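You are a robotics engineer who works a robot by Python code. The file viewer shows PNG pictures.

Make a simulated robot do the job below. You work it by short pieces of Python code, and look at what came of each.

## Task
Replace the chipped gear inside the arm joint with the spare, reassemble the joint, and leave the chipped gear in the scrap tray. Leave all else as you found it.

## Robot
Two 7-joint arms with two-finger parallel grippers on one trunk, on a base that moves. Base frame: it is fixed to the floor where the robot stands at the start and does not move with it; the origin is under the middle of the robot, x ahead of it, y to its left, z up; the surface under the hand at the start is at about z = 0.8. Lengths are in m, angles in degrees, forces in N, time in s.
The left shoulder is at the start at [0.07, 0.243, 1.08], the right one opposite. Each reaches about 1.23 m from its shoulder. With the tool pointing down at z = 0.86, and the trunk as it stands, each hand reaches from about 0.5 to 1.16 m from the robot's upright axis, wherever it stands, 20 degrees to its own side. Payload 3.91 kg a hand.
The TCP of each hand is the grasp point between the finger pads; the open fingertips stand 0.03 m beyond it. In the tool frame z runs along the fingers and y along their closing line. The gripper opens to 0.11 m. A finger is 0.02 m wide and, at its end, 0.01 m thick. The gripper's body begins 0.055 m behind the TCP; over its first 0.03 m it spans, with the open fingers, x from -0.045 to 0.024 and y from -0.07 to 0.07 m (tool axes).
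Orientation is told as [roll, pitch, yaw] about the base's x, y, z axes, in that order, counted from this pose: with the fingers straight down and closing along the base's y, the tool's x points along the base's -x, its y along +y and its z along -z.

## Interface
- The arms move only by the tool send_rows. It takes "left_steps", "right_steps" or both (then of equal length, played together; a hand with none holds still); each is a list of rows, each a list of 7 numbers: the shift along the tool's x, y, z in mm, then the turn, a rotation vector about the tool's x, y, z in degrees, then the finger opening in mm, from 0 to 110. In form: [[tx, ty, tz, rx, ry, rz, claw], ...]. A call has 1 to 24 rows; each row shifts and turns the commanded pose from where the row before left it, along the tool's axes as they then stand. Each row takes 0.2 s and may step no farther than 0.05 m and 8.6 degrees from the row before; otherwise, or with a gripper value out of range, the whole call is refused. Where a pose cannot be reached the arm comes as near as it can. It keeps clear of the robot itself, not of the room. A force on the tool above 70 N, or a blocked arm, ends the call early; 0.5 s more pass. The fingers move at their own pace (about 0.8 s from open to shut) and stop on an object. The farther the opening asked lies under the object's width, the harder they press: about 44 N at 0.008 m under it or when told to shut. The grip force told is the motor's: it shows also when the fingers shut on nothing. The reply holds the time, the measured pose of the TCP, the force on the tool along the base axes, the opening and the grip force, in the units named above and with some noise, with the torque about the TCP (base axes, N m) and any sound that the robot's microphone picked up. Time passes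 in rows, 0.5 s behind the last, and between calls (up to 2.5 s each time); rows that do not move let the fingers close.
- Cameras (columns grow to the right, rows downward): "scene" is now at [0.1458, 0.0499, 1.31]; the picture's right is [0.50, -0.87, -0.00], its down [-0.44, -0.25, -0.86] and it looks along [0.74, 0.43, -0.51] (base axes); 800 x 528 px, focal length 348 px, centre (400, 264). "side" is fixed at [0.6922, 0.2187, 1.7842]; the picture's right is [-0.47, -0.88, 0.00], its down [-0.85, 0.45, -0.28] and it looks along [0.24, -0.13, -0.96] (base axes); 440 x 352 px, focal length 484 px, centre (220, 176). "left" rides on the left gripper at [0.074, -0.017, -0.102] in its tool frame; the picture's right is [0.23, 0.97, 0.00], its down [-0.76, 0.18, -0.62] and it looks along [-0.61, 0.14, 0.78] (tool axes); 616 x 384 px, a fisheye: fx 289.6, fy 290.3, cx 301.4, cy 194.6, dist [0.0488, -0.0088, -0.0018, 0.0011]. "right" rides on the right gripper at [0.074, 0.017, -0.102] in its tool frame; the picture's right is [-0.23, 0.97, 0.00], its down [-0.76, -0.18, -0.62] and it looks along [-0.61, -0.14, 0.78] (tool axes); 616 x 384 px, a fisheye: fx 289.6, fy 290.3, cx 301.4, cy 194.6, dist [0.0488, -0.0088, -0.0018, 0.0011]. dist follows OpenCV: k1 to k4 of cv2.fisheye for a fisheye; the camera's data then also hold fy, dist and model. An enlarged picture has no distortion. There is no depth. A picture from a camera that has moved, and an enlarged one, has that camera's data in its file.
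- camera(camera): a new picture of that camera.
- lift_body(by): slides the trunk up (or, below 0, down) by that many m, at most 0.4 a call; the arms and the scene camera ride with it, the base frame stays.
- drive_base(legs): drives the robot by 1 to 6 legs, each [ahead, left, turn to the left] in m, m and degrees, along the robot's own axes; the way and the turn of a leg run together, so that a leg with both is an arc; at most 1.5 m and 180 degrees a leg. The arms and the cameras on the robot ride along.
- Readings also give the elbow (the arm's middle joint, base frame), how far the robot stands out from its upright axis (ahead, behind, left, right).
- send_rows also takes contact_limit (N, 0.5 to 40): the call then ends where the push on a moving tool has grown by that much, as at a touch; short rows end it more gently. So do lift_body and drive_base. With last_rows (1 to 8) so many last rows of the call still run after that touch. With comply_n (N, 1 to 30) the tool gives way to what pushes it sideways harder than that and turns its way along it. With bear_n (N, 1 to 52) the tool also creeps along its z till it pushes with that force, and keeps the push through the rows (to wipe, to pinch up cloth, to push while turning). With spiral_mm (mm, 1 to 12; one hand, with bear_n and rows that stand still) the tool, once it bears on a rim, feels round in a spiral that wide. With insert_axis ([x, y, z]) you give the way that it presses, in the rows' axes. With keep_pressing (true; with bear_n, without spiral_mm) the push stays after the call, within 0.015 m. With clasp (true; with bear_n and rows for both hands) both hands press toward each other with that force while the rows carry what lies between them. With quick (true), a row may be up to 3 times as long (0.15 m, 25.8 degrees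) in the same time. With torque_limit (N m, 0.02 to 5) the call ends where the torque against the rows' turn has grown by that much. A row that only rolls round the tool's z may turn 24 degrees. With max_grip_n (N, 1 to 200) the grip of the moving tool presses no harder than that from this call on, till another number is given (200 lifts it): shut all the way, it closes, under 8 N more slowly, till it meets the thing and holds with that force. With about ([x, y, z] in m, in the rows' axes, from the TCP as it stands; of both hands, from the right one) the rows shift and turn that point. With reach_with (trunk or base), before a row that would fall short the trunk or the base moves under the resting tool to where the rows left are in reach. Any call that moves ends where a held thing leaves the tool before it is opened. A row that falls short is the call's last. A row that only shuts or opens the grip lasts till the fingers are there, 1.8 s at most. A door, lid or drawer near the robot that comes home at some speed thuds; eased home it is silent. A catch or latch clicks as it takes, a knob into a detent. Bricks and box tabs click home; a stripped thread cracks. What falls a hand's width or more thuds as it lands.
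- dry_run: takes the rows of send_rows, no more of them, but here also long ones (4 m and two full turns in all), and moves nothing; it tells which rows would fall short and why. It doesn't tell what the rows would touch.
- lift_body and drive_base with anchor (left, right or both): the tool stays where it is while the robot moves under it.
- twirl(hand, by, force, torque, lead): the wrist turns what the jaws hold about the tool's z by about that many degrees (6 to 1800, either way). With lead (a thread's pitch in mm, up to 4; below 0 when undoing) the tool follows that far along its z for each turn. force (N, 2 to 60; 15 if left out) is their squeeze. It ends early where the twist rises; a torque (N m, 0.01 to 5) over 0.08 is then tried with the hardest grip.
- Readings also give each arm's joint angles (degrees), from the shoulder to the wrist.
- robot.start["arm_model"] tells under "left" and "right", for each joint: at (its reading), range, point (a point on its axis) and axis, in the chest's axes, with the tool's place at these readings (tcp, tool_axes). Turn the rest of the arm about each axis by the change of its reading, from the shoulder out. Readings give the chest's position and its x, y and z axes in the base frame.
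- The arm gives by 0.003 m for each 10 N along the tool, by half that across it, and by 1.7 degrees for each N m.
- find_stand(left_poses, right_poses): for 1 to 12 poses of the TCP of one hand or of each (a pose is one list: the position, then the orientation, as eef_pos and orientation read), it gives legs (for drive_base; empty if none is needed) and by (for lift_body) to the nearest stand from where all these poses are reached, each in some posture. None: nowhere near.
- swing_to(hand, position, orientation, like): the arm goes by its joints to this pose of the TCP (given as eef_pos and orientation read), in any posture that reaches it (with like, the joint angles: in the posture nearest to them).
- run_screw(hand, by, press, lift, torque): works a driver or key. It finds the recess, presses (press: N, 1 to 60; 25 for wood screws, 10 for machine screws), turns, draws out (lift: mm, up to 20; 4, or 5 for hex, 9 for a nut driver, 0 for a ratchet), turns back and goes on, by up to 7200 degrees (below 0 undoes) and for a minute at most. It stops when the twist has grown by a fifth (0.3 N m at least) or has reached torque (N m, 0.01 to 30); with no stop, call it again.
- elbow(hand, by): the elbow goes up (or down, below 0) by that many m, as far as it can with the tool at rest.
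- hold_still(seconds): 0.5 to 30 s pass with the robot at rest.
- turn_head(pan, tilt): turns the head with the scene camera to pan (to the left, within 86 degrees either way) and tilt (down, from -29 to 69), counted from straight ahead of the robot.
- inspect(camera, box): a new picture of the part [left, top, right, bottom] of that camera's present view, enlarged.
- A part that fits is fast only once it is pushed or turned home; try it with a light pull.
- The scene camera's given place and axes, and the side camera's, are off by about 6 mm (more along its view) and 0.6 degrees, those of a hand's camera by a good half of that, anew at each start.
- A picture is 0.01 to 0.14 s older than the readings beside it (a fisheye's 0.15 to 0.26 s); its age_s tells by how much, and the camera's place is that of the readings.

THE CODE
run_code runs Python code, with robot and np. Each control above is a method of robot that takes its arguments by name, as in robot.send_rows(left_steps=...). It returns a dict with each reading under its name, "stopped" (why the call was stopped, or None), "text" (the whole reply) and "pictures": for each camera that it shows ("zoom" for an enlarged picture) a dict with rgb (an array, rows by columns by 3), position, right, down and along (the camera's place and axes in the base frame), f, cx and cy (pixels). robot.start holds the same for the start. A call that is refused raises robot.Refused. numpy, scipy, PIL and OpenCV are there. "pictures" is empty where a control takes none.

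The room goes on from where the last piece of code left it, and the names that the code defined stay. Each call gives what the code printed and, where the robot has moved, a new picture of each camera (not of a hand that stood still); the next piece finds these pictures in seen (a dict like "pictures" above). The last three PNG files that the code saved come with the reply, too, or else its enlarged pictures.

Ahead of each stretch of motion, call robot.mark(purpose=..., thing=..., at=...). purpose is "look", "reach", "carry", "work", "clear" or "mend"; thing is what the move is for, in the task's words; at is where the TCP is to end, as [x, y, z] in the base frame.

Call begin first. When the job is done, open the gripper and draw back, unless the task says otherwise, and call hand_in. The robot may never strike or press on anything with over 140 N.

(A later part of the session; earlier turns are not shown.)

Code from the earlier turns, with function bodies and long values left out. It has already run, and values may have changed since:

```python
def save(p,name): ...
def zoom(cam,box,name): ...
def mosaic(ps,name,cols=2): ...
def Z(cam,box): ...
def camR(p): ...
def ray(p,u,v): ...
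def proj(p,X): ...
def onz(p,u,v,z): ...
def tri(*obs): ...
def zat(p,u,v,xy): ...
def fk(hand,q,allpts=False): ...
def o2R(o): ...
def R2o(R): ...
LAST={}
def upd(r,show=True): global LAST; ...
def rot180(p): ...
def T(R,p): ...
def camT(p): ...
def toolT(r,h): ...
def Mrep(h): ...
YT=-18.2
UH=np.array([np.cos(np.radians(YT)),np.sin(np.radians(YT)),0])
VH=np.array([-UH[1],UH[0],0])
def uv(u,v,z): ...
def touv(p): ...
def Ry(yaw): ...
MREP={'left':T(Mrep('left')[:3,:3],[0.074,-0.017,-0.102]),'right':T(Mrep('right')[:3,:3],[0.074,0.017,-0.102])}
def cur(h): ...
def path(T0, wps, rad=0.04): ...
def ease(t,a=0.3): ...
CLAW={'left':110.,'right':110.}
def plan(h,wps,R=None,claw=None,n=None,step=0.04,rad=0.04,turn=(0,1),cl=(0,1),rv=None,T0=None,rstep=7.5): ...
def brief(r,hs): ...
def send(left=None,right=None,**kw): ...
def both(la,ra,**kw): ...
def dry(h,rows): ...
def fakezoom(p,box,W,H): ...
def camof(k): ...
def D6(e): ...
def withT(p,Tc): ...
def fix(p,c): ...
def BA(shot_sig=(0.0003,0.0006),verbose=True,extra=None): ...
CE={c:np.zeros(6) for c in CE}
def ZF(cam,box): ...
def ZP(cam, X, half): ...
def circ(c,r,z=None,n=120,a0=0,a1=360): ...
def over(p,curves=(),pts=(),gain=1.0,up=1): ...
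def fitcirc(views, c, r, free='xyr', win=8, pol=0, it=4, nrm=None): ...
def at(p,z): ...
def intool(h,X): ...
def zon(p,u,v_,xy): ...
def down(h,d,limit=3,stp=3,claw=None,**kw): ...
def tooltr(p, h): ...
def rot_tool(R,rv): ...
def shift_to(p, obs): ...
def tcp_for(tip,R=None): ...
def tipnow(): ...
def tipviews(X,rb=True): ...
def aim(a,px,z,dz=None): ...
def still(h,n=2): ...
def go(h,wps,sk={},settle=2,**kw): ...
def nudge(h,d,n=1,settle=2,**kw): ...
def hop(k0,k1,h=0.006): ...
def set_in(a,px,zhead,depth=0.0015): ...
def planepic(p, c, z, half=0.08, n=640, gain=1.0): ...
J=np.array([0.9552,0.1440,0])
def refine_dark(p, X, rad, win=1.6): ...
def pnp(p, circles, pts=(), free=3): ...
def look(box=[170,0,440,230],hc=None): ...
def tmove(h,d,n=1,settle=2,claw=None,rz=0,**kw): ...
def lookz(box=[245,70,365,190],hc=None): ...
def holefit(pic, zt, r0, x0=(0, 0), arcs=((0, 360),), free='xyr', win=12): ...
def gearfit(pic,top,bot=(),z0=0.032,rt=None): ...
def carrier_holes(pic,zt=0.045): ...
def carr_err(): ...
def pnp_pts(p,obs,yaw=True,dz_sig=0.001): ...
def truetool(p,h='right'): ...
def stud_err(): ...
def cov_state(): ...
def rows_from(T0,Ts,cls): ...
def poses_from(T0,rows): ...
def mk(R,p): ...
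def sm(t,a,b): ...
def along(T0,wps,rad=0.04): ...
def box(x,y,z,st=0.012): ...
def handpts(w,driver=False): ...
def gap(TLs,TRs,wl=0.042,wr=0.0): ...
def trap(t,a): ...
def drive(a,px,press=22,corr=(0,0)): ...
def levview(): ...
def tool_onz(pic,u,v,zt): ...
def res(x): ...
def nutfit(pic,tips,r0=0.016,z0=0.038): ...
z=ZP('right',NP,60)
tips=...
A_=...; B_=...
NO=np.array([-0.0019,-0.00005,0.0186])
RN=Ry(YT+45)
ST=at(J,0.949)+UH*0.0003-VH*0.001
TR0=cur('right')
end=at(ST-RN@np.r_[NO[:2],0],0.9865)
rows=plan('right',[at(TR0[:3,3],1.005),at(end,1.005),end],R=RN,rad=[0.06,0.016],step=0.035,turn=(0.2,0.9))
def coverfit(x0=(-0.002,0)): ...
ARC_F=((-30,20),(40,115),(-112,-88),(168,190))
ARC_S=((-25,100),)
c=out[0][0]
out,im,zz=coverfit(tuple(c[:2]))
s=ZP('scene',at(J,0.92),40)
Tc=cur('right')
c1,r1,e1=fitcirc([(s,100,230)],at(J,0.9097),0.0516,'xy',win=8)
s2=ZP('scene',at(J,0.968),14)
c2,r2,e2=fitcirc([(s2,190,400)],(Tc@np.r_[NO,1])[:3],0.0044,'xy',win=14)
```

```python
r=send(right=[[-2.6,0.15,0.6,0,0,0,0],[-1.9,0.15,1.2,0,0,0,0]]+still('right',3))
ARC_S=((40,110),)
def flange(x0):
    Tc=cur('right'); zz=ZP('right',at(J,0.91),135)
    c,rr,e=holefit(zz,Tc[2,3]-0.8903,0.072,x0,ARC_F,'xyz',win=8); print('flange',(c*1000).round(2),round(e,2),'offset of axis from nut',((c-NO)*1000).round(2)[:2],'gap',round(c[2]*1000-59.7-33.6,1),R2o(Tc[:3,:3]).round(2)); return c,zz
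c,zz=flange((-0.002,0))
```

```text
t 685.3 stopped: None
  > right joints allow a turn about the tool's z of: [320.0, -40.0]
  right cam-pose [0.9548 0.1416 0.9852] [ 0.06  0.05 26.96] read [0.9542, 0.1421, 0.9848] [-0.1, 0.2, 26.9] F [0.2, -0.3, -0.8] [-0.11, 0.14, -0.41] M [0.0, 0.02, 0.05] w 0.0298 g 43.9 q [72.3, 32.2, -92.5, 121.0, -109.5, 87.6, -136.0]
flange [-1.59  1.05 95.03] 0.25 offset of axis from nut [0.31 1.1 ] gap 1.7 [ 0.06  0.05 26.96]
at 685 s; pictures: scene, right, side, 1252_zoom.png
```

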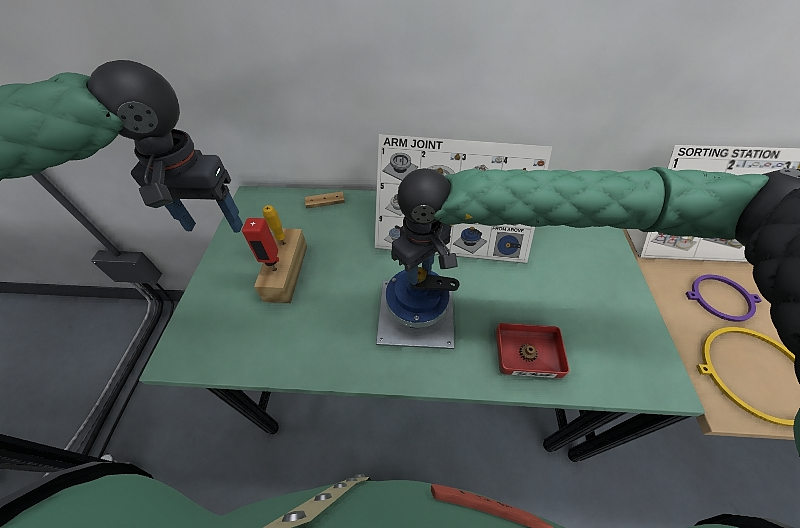

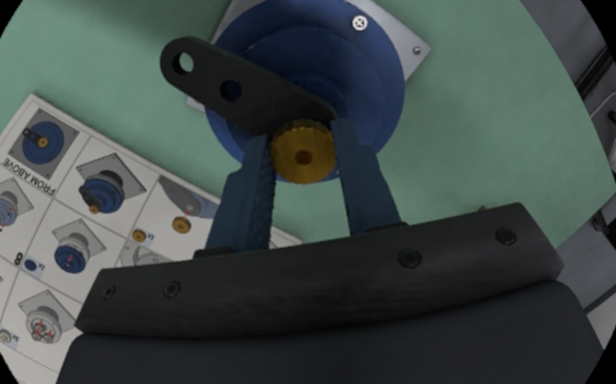

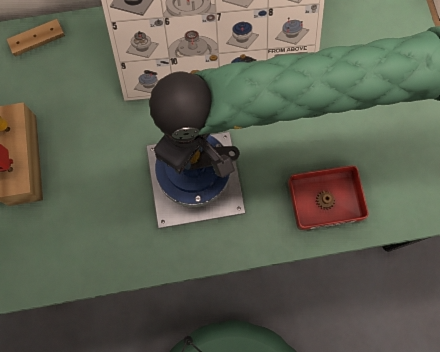

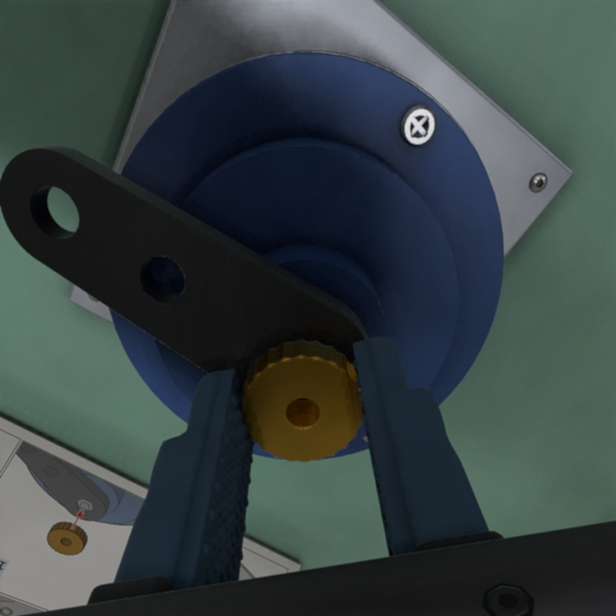

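```python
r=send(right=[[0,0.4,0.7,0,0,0,0]]+[[0,0,0.8,0,0,0,0]]*8,contact_limit=4)
c,zz=flange((-0.002,0))
z=ZP('right',(cur('right')@np.r_[NO,1])[:3],50)
print(holefit(z,0.0186,0.0044,(-0.002,0),((0,360),),'xyr',win=8))
mosaic([over(z,gain=1.4),over(ZP('scene',at(J,0.955),14),gain=1.4)],'z1.png',2)
```

```text
t 687.0 stopped: stopped in row 6 (right hand): the force on the tool changed by as much as was asked; the commanded pose now lies on the row's line, as far along as the tool got
  > right joints allow a turn about the tool's z of: [320.0, -40.0]
  > stopped in row 6 (right hand): the force on the tool changed by as much as was asked; the commanded pose now lies on the row's line, as far along as the tool got
  right cam-pose [0.9563 0.1437 0.9838] [ 0.07  0.03 26.99] read [0.9549, 0.1407, 0.9839] [0.0, 0.3, 27.0] F [-1.3, 0.9, 1.5]  M [0.02, 0.02, -0.01] w 0.0298 g 44.8 q [72.2, 32.2, -92.6, 120.8, -109.5, 87.5, -136.2]
flange [-1.62  1.26 93.76] 0.27 offset of axis from nut [0.28 1.31] gap 0.5 [ 0.07  0.03 26.99]
(array([-0.0017,  0.    ,  0.0186]), np.float64(0.004353693767585694), 0.24873373630869758)
at 687 s; pictures: scene, side, z1.png
```

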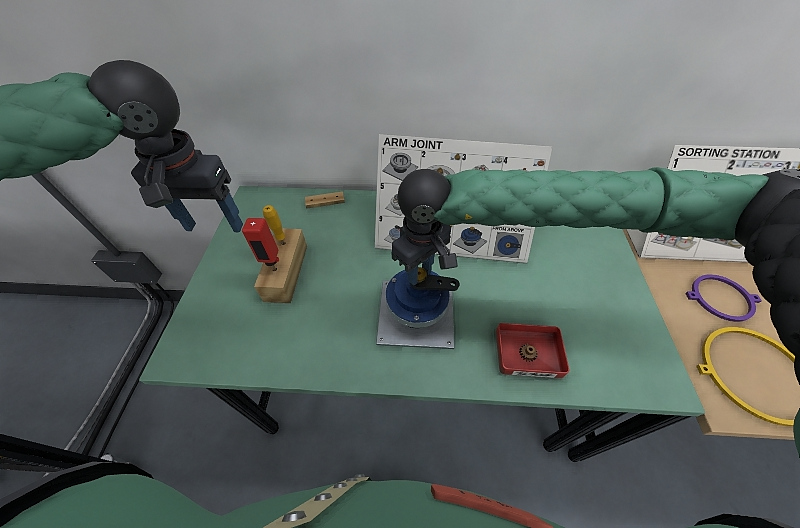

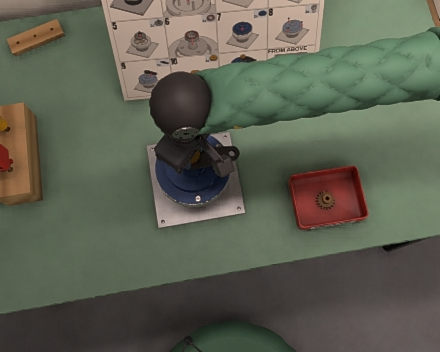

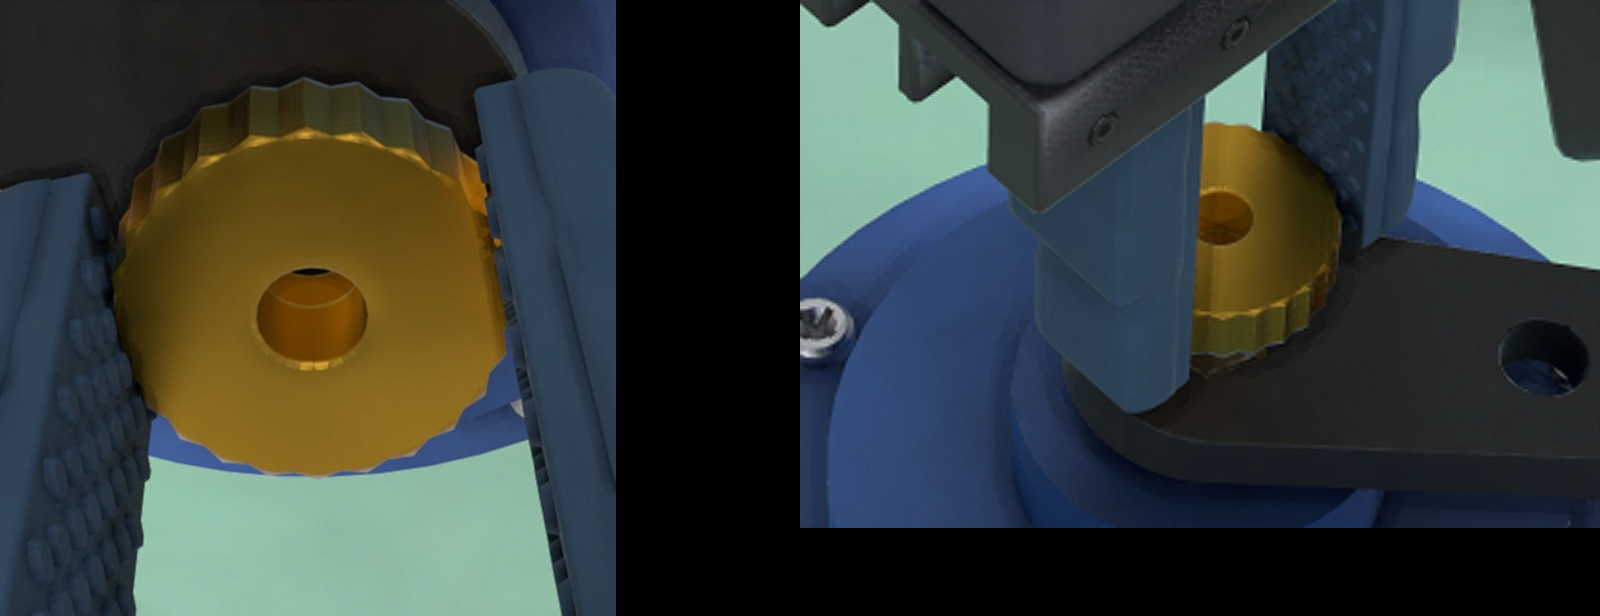

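```python
r=send(right=[[0.2,0.9,0.0,0,0,0,0]]+[[0,0,0.8,0,0,0,0]]*8,contact_limit=5)
r2=robot.hold_still(seconds=0.5); print(r2['right_mean force'])
c,zz=flange((-0.002,0))
z=ZP('right',(cur('right')@np.r_[NO,1])[:3],50)
print(holefit(z,0.0186,0.0044,(-0.002,0),((0,360),),'xyr',win=8))
mosaic([over(z,gain=1.4),over(ZP('scene',at(J,0.955),14),gain=1.4)],'z1.png',2)
```

```text
t 688.6 stopped: stopped in row 6 (right hand): the force on the tool changed by as much as was asked; the commanded pose now lies on the row's line, as far along as the tool got
  > right joints allow a turn about the tool's z of: [320.0, -40.0]
  > stopped in row 6 (right hand): the force on the tool changed by as much as was asked; the commanded pose now lies on the row's line, as far along as the tool got
  right cam-pose [0.9556 0.1414 0.9828] [-0.01  0.13 26.9 ] read [0.9542, 0.1424, 0.9834] [-0.1, 0.2, 27.0] F [0.5, 0.0, 0.8]  M [0.01, 0.02, -0.03] w 0.0298 g 44.2 q [72.2, 32.1, -92.6, 120.8, -109.5, 87.5, -136.1]
[-0.05, -0.02, 0.38]
flange [-1.07  0.   93.53] 0.27 offset of axis from nut [0.83 0.05] gap 0.2 [-0.13  0.17 26.93]
(array([-0.0017,  0.    ,  0.0186]), np.float64(0.0043511641736367675), 0.25181682611586376)
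at 689 s; pictures: scene, side, z1.png
```

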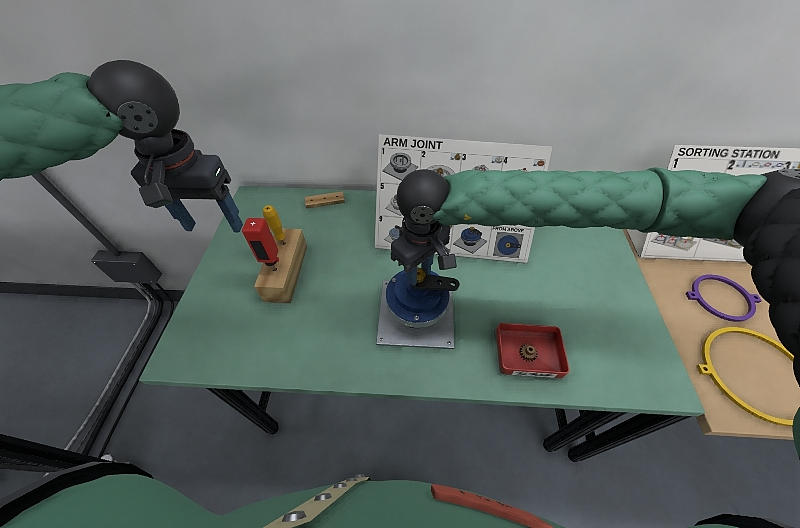

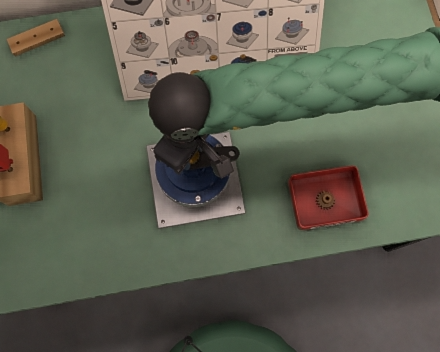

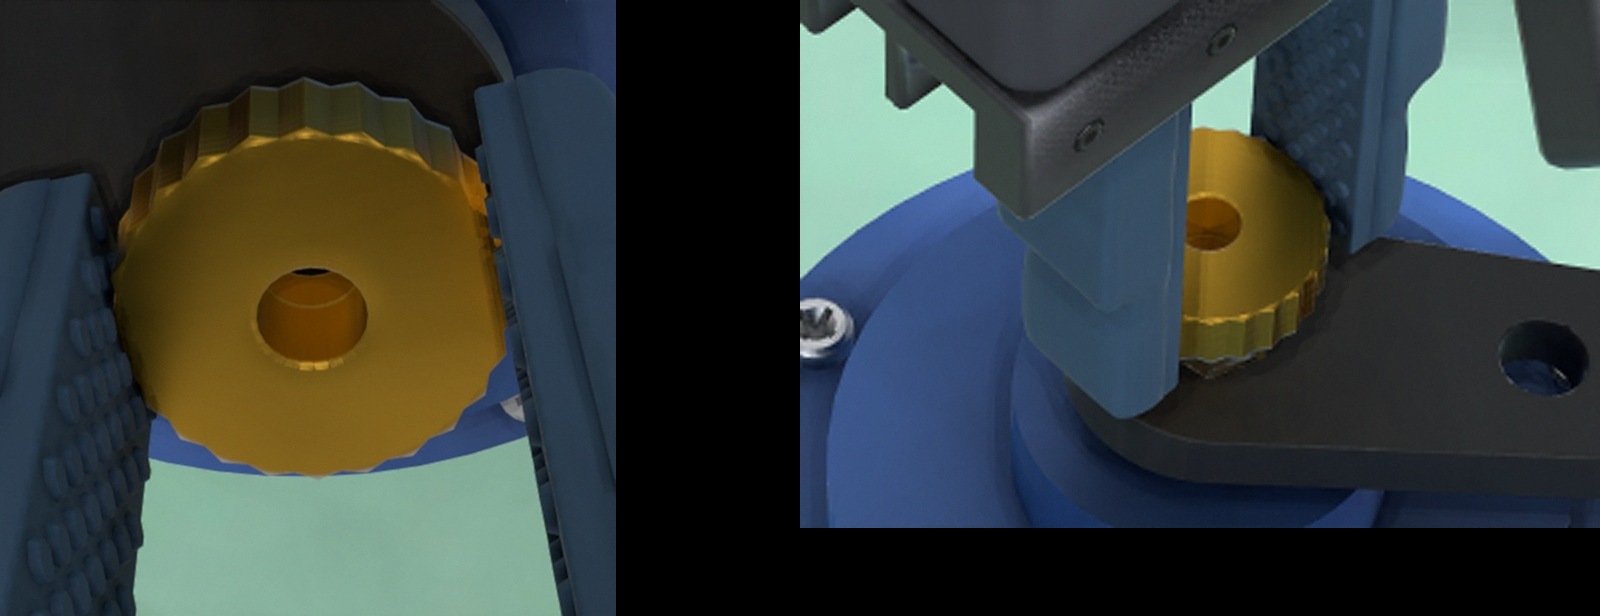

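```python
Tc=cur('right')
robot.mark(purpose='work',thing='knurled nut',at=[float(x) for x in at(ST,0.975)])
AB=[-0.0017,0.0,0.026]
rows=[[0.3,-0.1,0.6,0,0,0,0]]+[[0,0,0,0,0,a_,0] for a_ in [8,14]+[20]*13+[14,8]]
try:
    r=send(right=rows,bear_n=5,about=AB,torque_limit=0.3)
except robot.Refused as e:
    print('refused',e)
Tc=cur('right'); z=ZP('right',(Tc@np.r_[NO,1])[:3],50)
print(holefit(z,0.0186,0.0044,(-0.002,0),((0,360),),'xyr',win=8))
mosaic([over(z,gain=1.4),over(ZP('scene',at(J,0.955),14),gain=1.4),over(ZP('right',at(J,0.91),135),gain=1.4)],'z1.png',2)
```

```text
t 693.8 stopped: None
  > right joints allow a turn about the tool's z of: [20.0, -340.0]
  right cam-pose [0.9549 0.1415 0.9781] [ 0.22  0.13 82.81] read [0.9561, 0.1425, 0.9781] [0.2, 0.1, 83.0] F [-5.6, 2.1, 4.0]  M [0.04, 0.14, 0.01] w 0.0297 g 44.1 q [37.5, 23.0, -54.9, 120.4, -130.8, 116.8, 150.2]
(array([-0.0018,  0.    ,  0.0186]), np.float64(0.004352407784341564), 0.2445628225333603)
at 694 s; pictures: scene, right, side, z1.png
```

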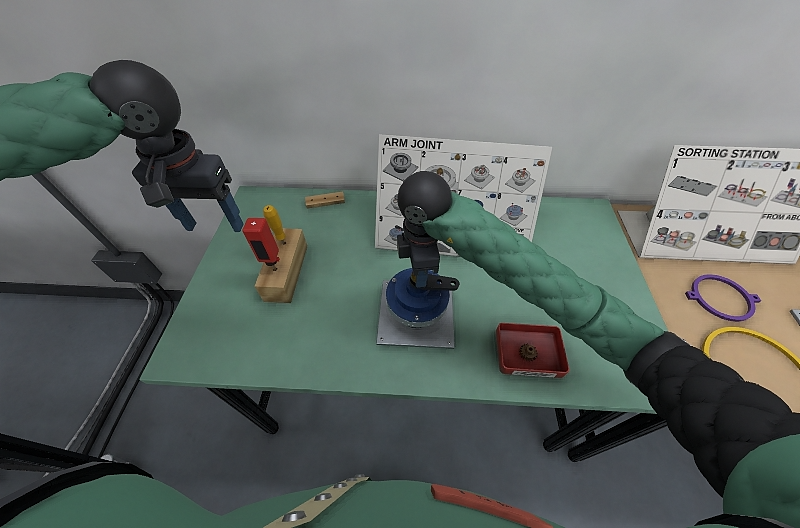

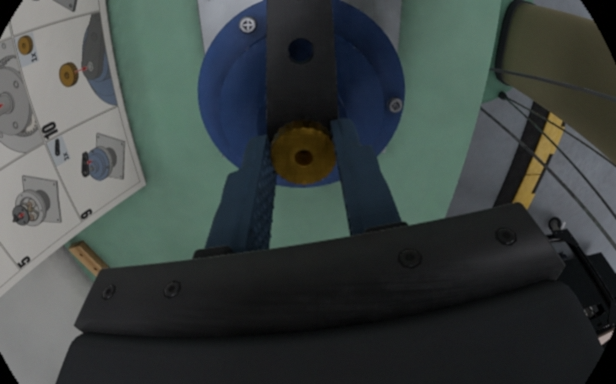

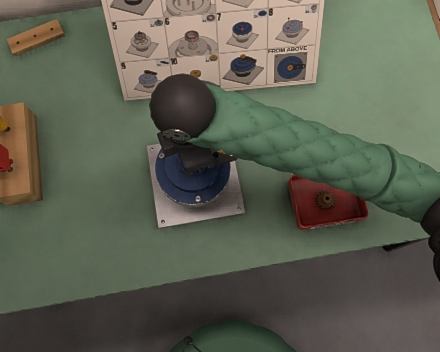

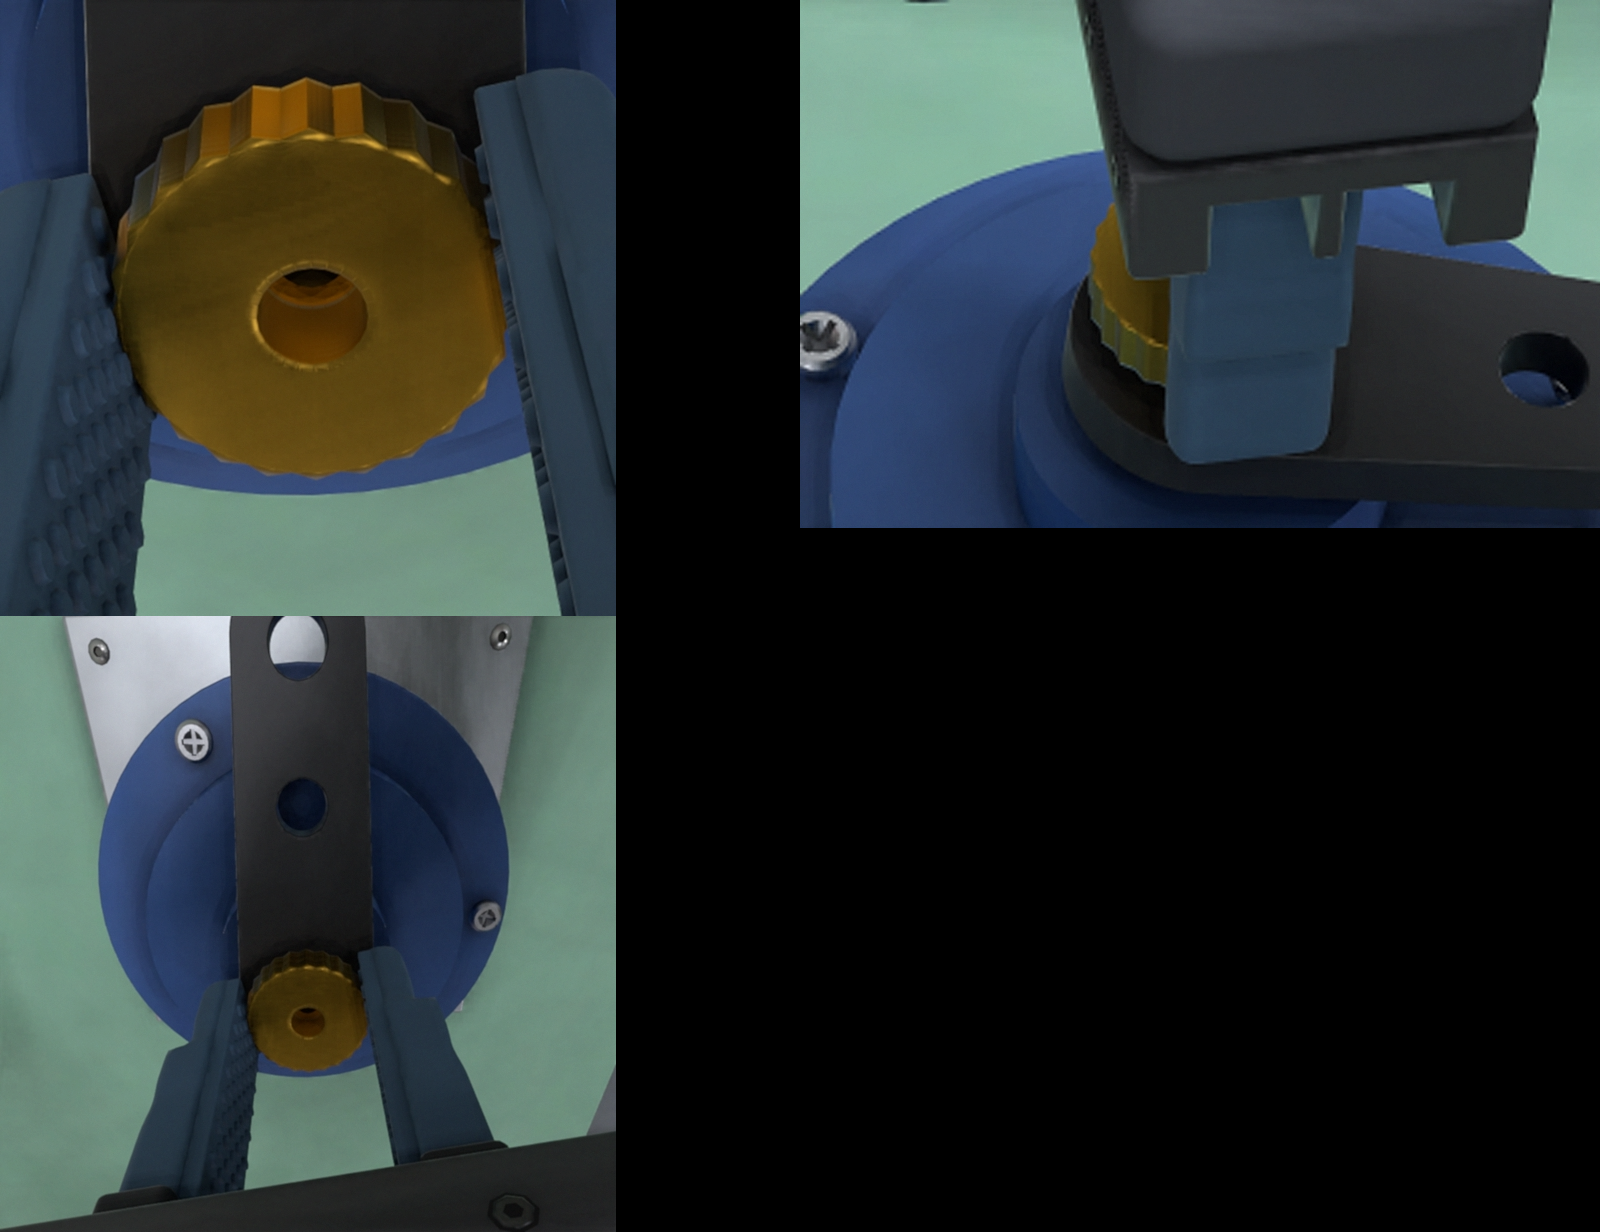

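```python
print(LAST['right_elbow'],touv(np.array(LAST['right_elbow'])))
Tc=cur('right'); Fw=np.array(r['right_mean force'] if 'right_mean force' in r else r['right_contact_force'])
rel=Tc[:3,:3].T@np.array([-5.6,2.1,0])*0.15
d=np.array([-1.8,0,0])+rel+np.array([0,0,-1.2]); print(d)
CLAW['right']=42
back=[-10,-18]+[-23]*10+[-16,-8]
rows=[[float(d[0]),float(d[1]),float(d[2]),0,0,0,42]]+[[0,0,0,0,0,0,42]]+[[0,0,0,0,0,a_,42] for a_ in back]+still('right',2)
print(robot.dry_run(right_steps=rows)['text'])
r=send(right=rows); print(r['right_elbow'])
def nutlook(z0=0.0186):
    Tc=cur('right'); z=ZP('right',(Tc@np.r_[0,0,z0,1])[:3],50)
    c,rr,e=holefit(z,z0,0.00435,(0,0),((0,360),),'xyz',win=25); print('nut hole',(c*1000).round(2),round(e,2))
    c2,rr,e=holefit(z,z0,0.00435,tuple(c[:2]),((0,360),),'xyr',win=8); print('  at given z',(c2*1000).round(2),round(rr*1000,2),round(e,2))
    return c2,z
c,z=nutlook()
mosaic([over(z,gain=1.4),over(ZP('scene',at(J,0.955),14),gain=1.4)],'z1.png',2)
```

```text
[0.6525, -0.2077, 0.9709] [0.6847 0.0065 0.9709]
[-2.0073  0.8728 -1.1972]
every row is in reach
t 697.5 stopped: None
  > right joints allow a turn about the tool's z of: [300.0, -60.0]
  right cam-pose [0.9562 0.1439 0.9782] [-0.14 -0.37  5.03] read [0.9554, 0.1439, 0.979] [-0.2, -0.3, 5.1] F [0.0, 0.6, 0.4] [-0.06, -0.15, -0.22] M [-0.03, 0.01, -0.01] w 0.0417 g 0.0 q [77.4, 31.5, -98.7, 120.8, -107.9, 82.6, -112.4]
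[0.7661, -0.3162, 1.2478]
nut hole [-0.28 -0.14 18.67] 0.29
  at given z [-0.24 -0.13 18.6 ] 4.35 0.28
at 698 s; pictures: scene, right, side, z1.png
```

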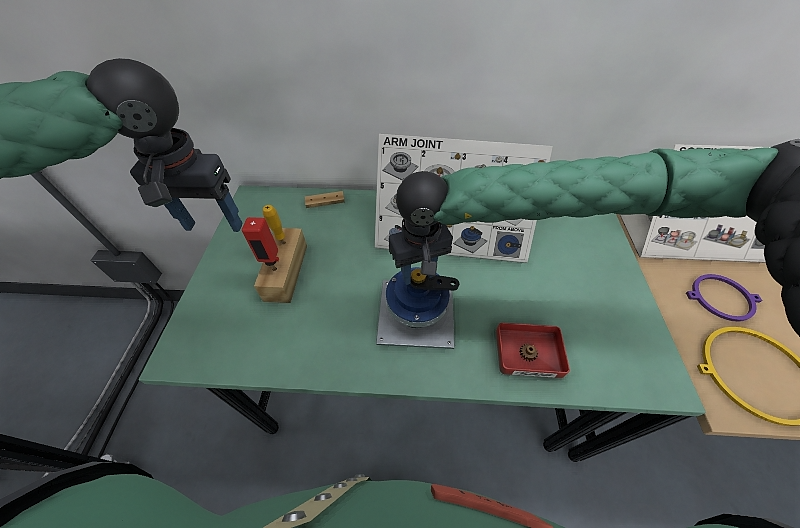

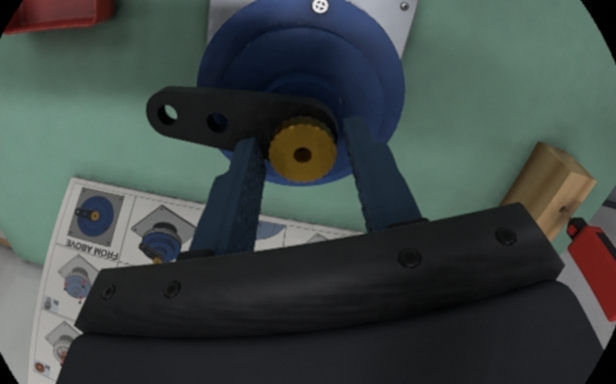

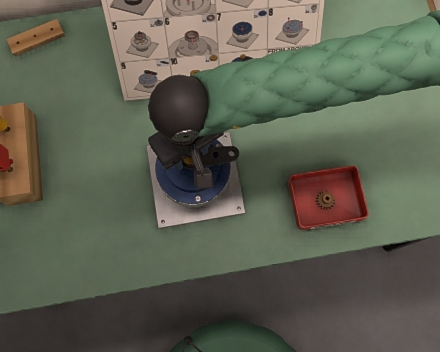

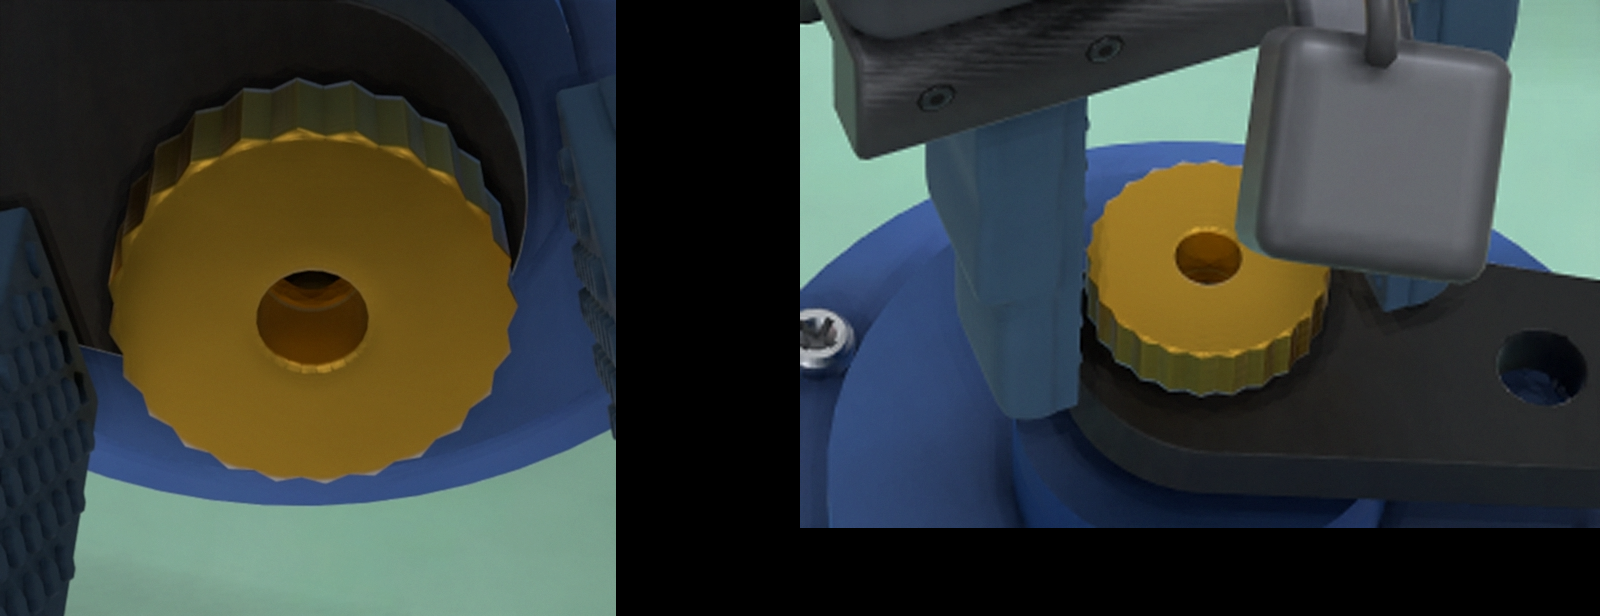

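```python
r=upd(robot.twirl(hand='right',by=1500,force=20,torque=0.5,lead=1.25),False); brief(r,['right']); print(r['right_elbow'])
c,z=nutlook()
mosaic([over(z,gain=1.4),over(ZP('scene',at(J,0.945)-VH*0.02,30),gain=1.4)],'z1.png',2)
```

```text
t 760.7 stopped: None
  > fingers rolled: 1180.0
  > strokes: 7
  right cam-pose [0.956  0.1432 0.9772] [ 0.65  0.17 84.24] read [0.9546, 0.1445, 0.9759] [0.6, 0.3, 84.3] F [-0.4, -0.8, -0.3] [-0.05, -0.1, 0.52] M [0.02, 0.0, 0.01] w 0.0469 g 0.1 q [41.3, 25.0, -59.2, 120.3, -127.1, 113.7, 152.2]
[0.6643, -0.229, 0.9935]
nut hole [-0.29  0.04 20.16] 0.23
  at given z [ 0.61  0.24 18.6 ] 4.29 0.23
at 761 s; pictures: scene, right, side, z1.png
```

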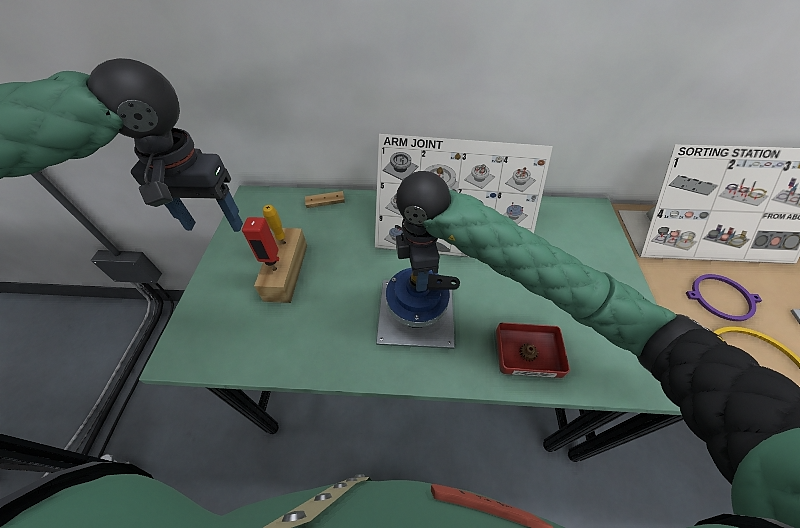

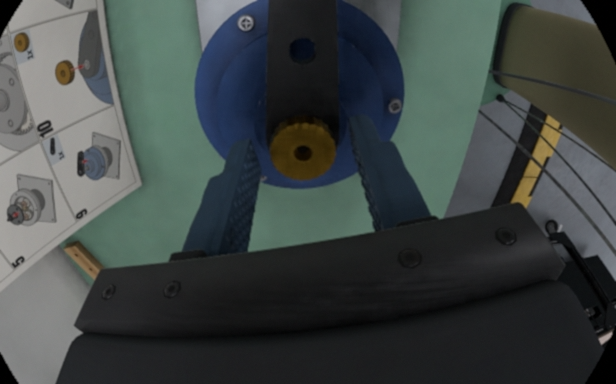

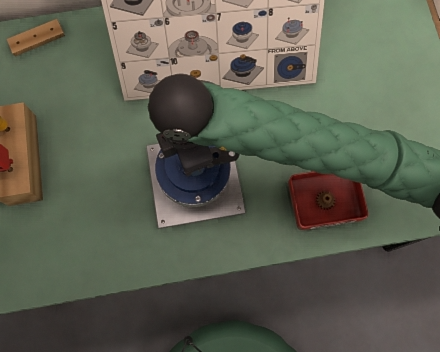

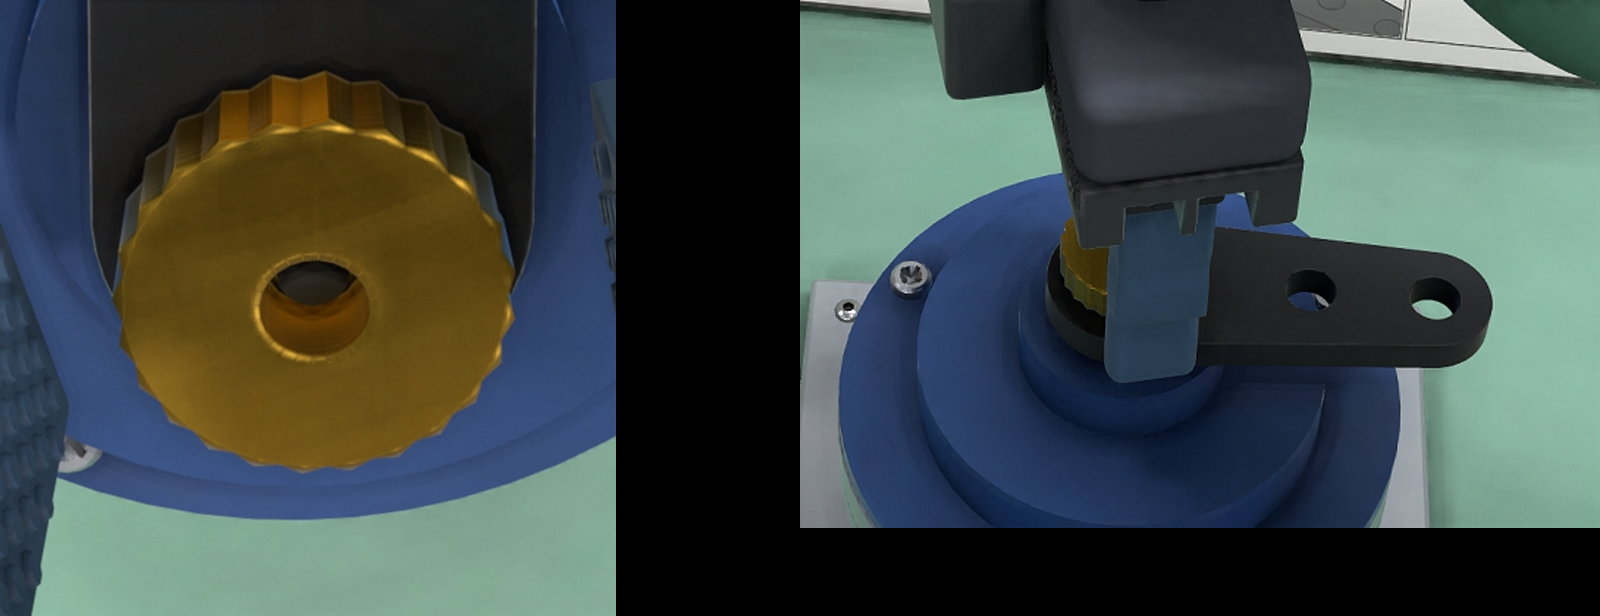

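```python
print(r['text'])
ARC_F=((-125,-25),(25,125),(165,195))
c,zz=flange((0,0))
tips=[(302,473),(349,470),(255,465),(394,459),(435,438),(208,448),(472,406),(168,422),(500,365),(136,384),(514,319),(120,341)]
print(nutfit(z,tips,z0=0.02))
n_=nutfit(z,tips,z0=0.02)[0]; print('nut top z',0.8893+c[2]-(n_[2]-0.4)/1000)
```

```text
time: 760.7
left_eef_pos: [1.0278, 0.4916, 1.1509]
left_orientation: [-0.3, -0.2, -16.8]
left_contact_force: [0.0, 0.4, 0.5]
left_mean force: [0.09, -0.21, -0.1]
left_moment: [-0.01, 0.0, 0.01]
left_width: 0.0718
left_gripper_force: 0.0
left_joint angles: [75.1, 76.3, -75.4, 135.4, 87.2, -92.1, 60.4]
left_elbow: [0.8695, 0.9713, 1.3252]
right_eef_pos: [0.9546, 0.1445, 0.9759]
right_orientation: [0.6, 0.3, 84.3]
right_contact_force: [-0.4, -0.8, -0.3]
right_mean force: [-0.05, -0.1, 0.52]
right_moment: [0.02, 0.0, 0.01]
right_width: 0.0469
right_gripper_force: 0.1
right_joint angles: [41.3, 25.0, -59.2, 120.3, -127.1, 113.7, 152.2]
right_elbow: [0.6643, -0.229, 0.9935]
trunk travel left (down, up): [-0.804, 0.136]
robot x, y, heading: [0.4123, 0.3243, -18.5]
stands out: [0.634, 0.27, 0.848, 0.53]
chest position: [0.4225, 0.3233, 1.3578]
chest axes: [[0.9477, -0.319, -0.0074], [0.319, 0.9477, -0.0028], [0.0079, 0.0003, 1.0]]
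head pan, tilt: [4.1, 51.9]
fingers rolled: 1180.0
strokes: 7
flange [-0.02 -1.8  87.08] 0.25 offset of axis from nut [ 1.88 -1.75] gap -6.2 [ 0.65  0.17 84.24]
(array([-0.6364, -0.1006, 20.6479]), np.float64(0.05986223417485247))
nut top z 0.9561311783886904
at 761 s; pictures: 1308_zoom.png
```

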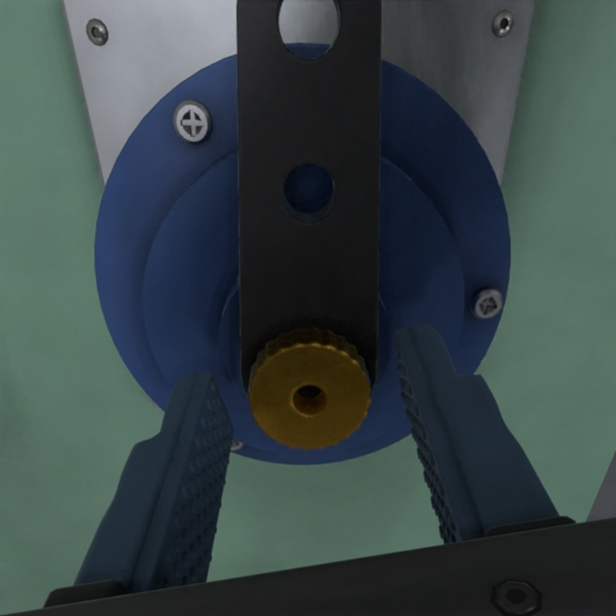

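```python
r=upd(robot.twirl(hand='right',by=720,force=20,torque=0.5,lead=1.25),False); brief(r,['right']); print(r['right_elbow'])
c,z=nutlook(0.020)
mosaic([over(z,gain=1.4),over(ZP('scene',at(J,0.945)-VH*0.02,30),gain=1.4),over(ZP('right',at(J,0.91),135),gain=1.4)],'z1.png',2)
```

```text
t 815.8 stopped: None
  > fingers rolled: 720.0
  > strokes: 5
  right cam-pose [0.9549 0.1426 0.9796] [ 0.36 -0.33 84.35] read [0.9558, 0.1433, 0.9802] [0.3, -0.3, 84.5] F [-0.1, 1.2, 0.0] [-0.37, 0.15, -0.11] M [0.01, 0.03, 0.0] w 0.0458 g 0.0 q [41.0, 25.0, -58.6, 120.5, -127.3, 113.6, 151.7]
[0.6625, -0.2266, 0.9952]
nut hole [-0.9   0.48 23.32] 0.25
  at given z [ 0.19  0.65 20.  ] 3.94 1.52
at 816 s; pictures: scene, side, z1.png
```

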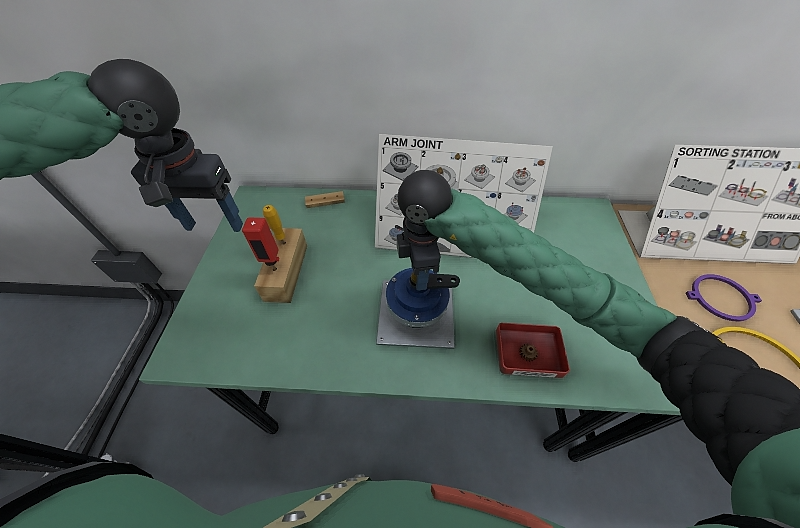

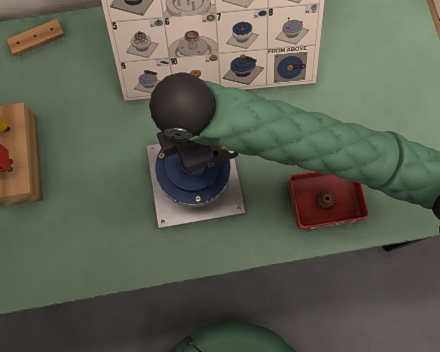

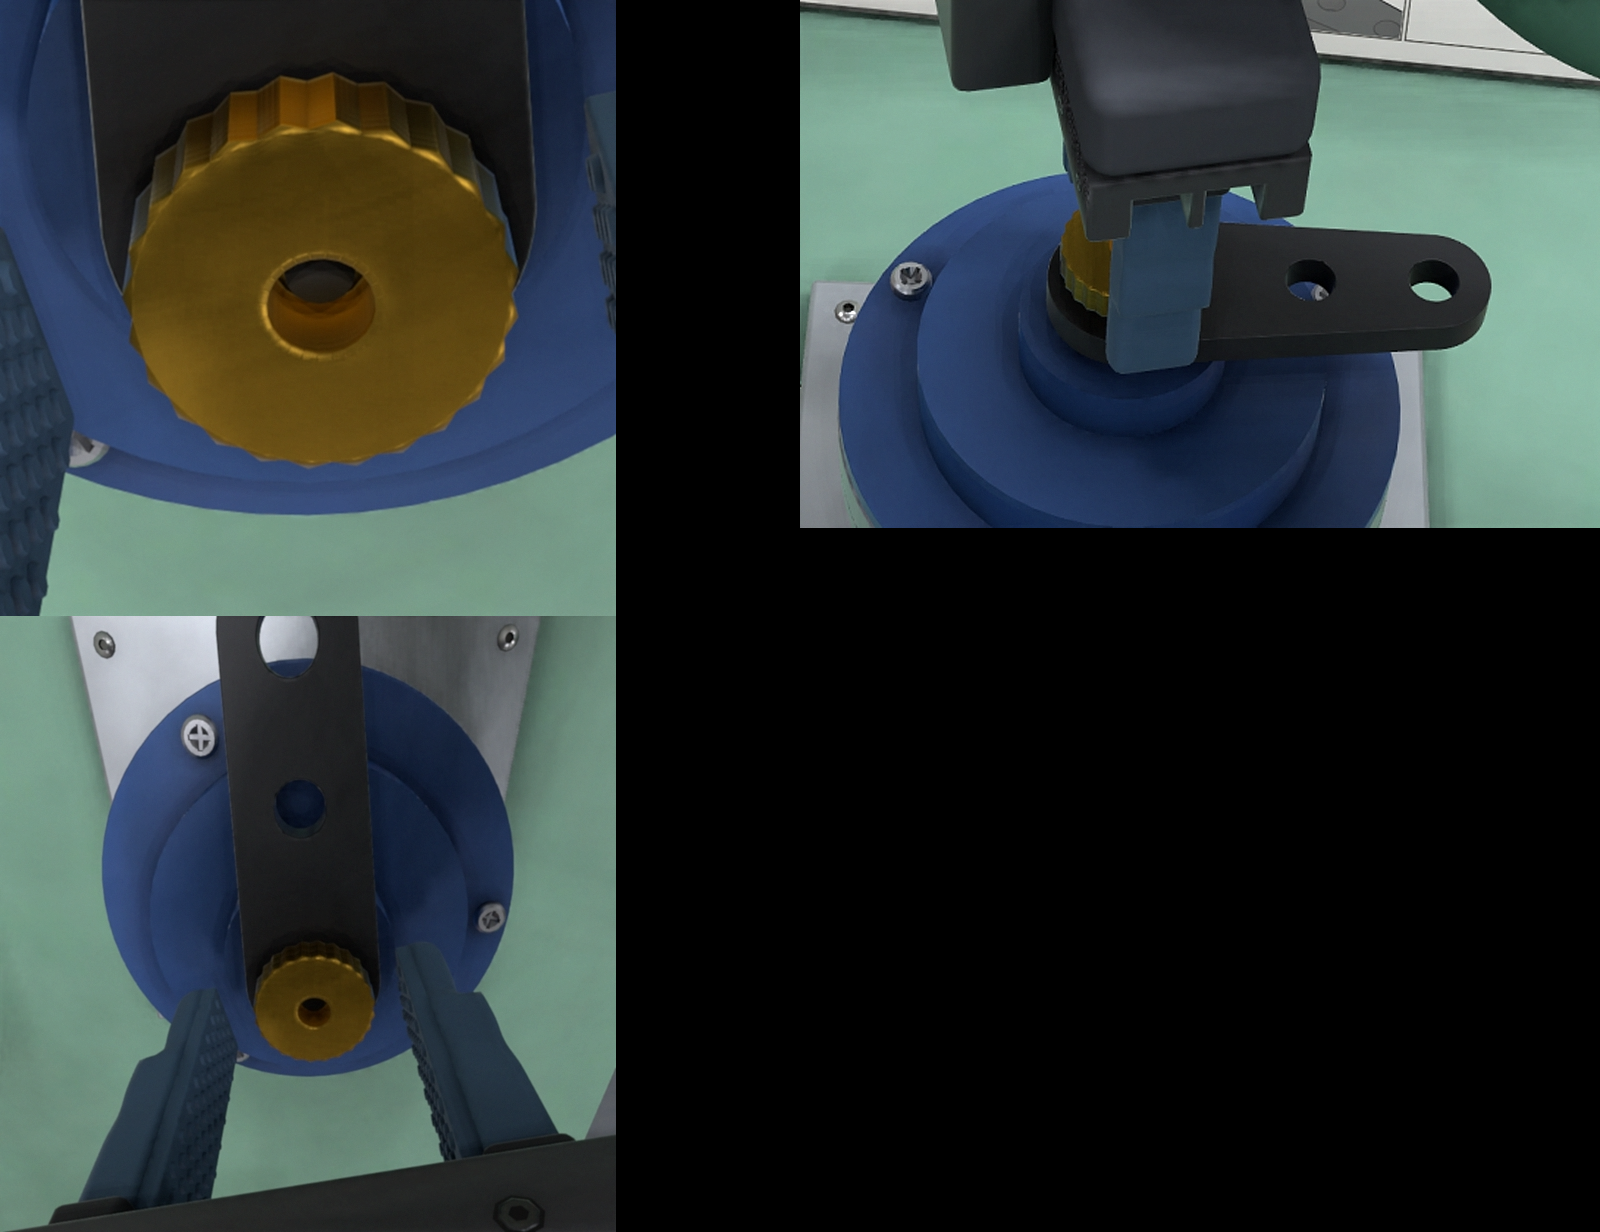

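```python
Tc=cur('right')
zl=ZP('left',at(J,0.945),22)
EH=at(J,0.941)-VH*0.075+UH*0.003
s=ZP('scene',at(J,0.941)-VH*0.04,35); zr=ZP('right',at(J,0.941)-VH*0.04,110); sd=ZP('side',at(J,0.941)-VH*0.04,35)
mosaic([over(zl,gain=1.6),over(s,gain=1.6),over(zr,gain=1.8),over(sd,gain=1.5)],'z1.png',2)
c,zz=flange((0,0))
for nm,x0 in(('mid',0.045),('end',0.075)):
    X0=intool('right',at(J,0.941)-VH*x0+UH*x0*0.04)
    print(nm,X0*1000,[ (np.round(o*1000,2) if i<2 else round(o,2)) for i,o in enumerate(holefit(zr,X0[2],0.006,tuple(X0[:2]),((0,360),),'xyr',win=14))])
```

```text
flange [ 0.17 -0.83 90.  ] 0.25 offset of axis from nut [ 2.07 -0.78] gap -3.3 [ 0.36 -0.33 84.35]
mid [43.1199  7.6477 38.4221] [array([44.77,  7.69, 38.42]), np.float64(5.24), 1.03]
end [72.6633 12.9964 38.2876] [array([73.06, 12.27, 38.29]), np.float64(5.69), 0.27]
at 816 s; pictures: z1.png
```

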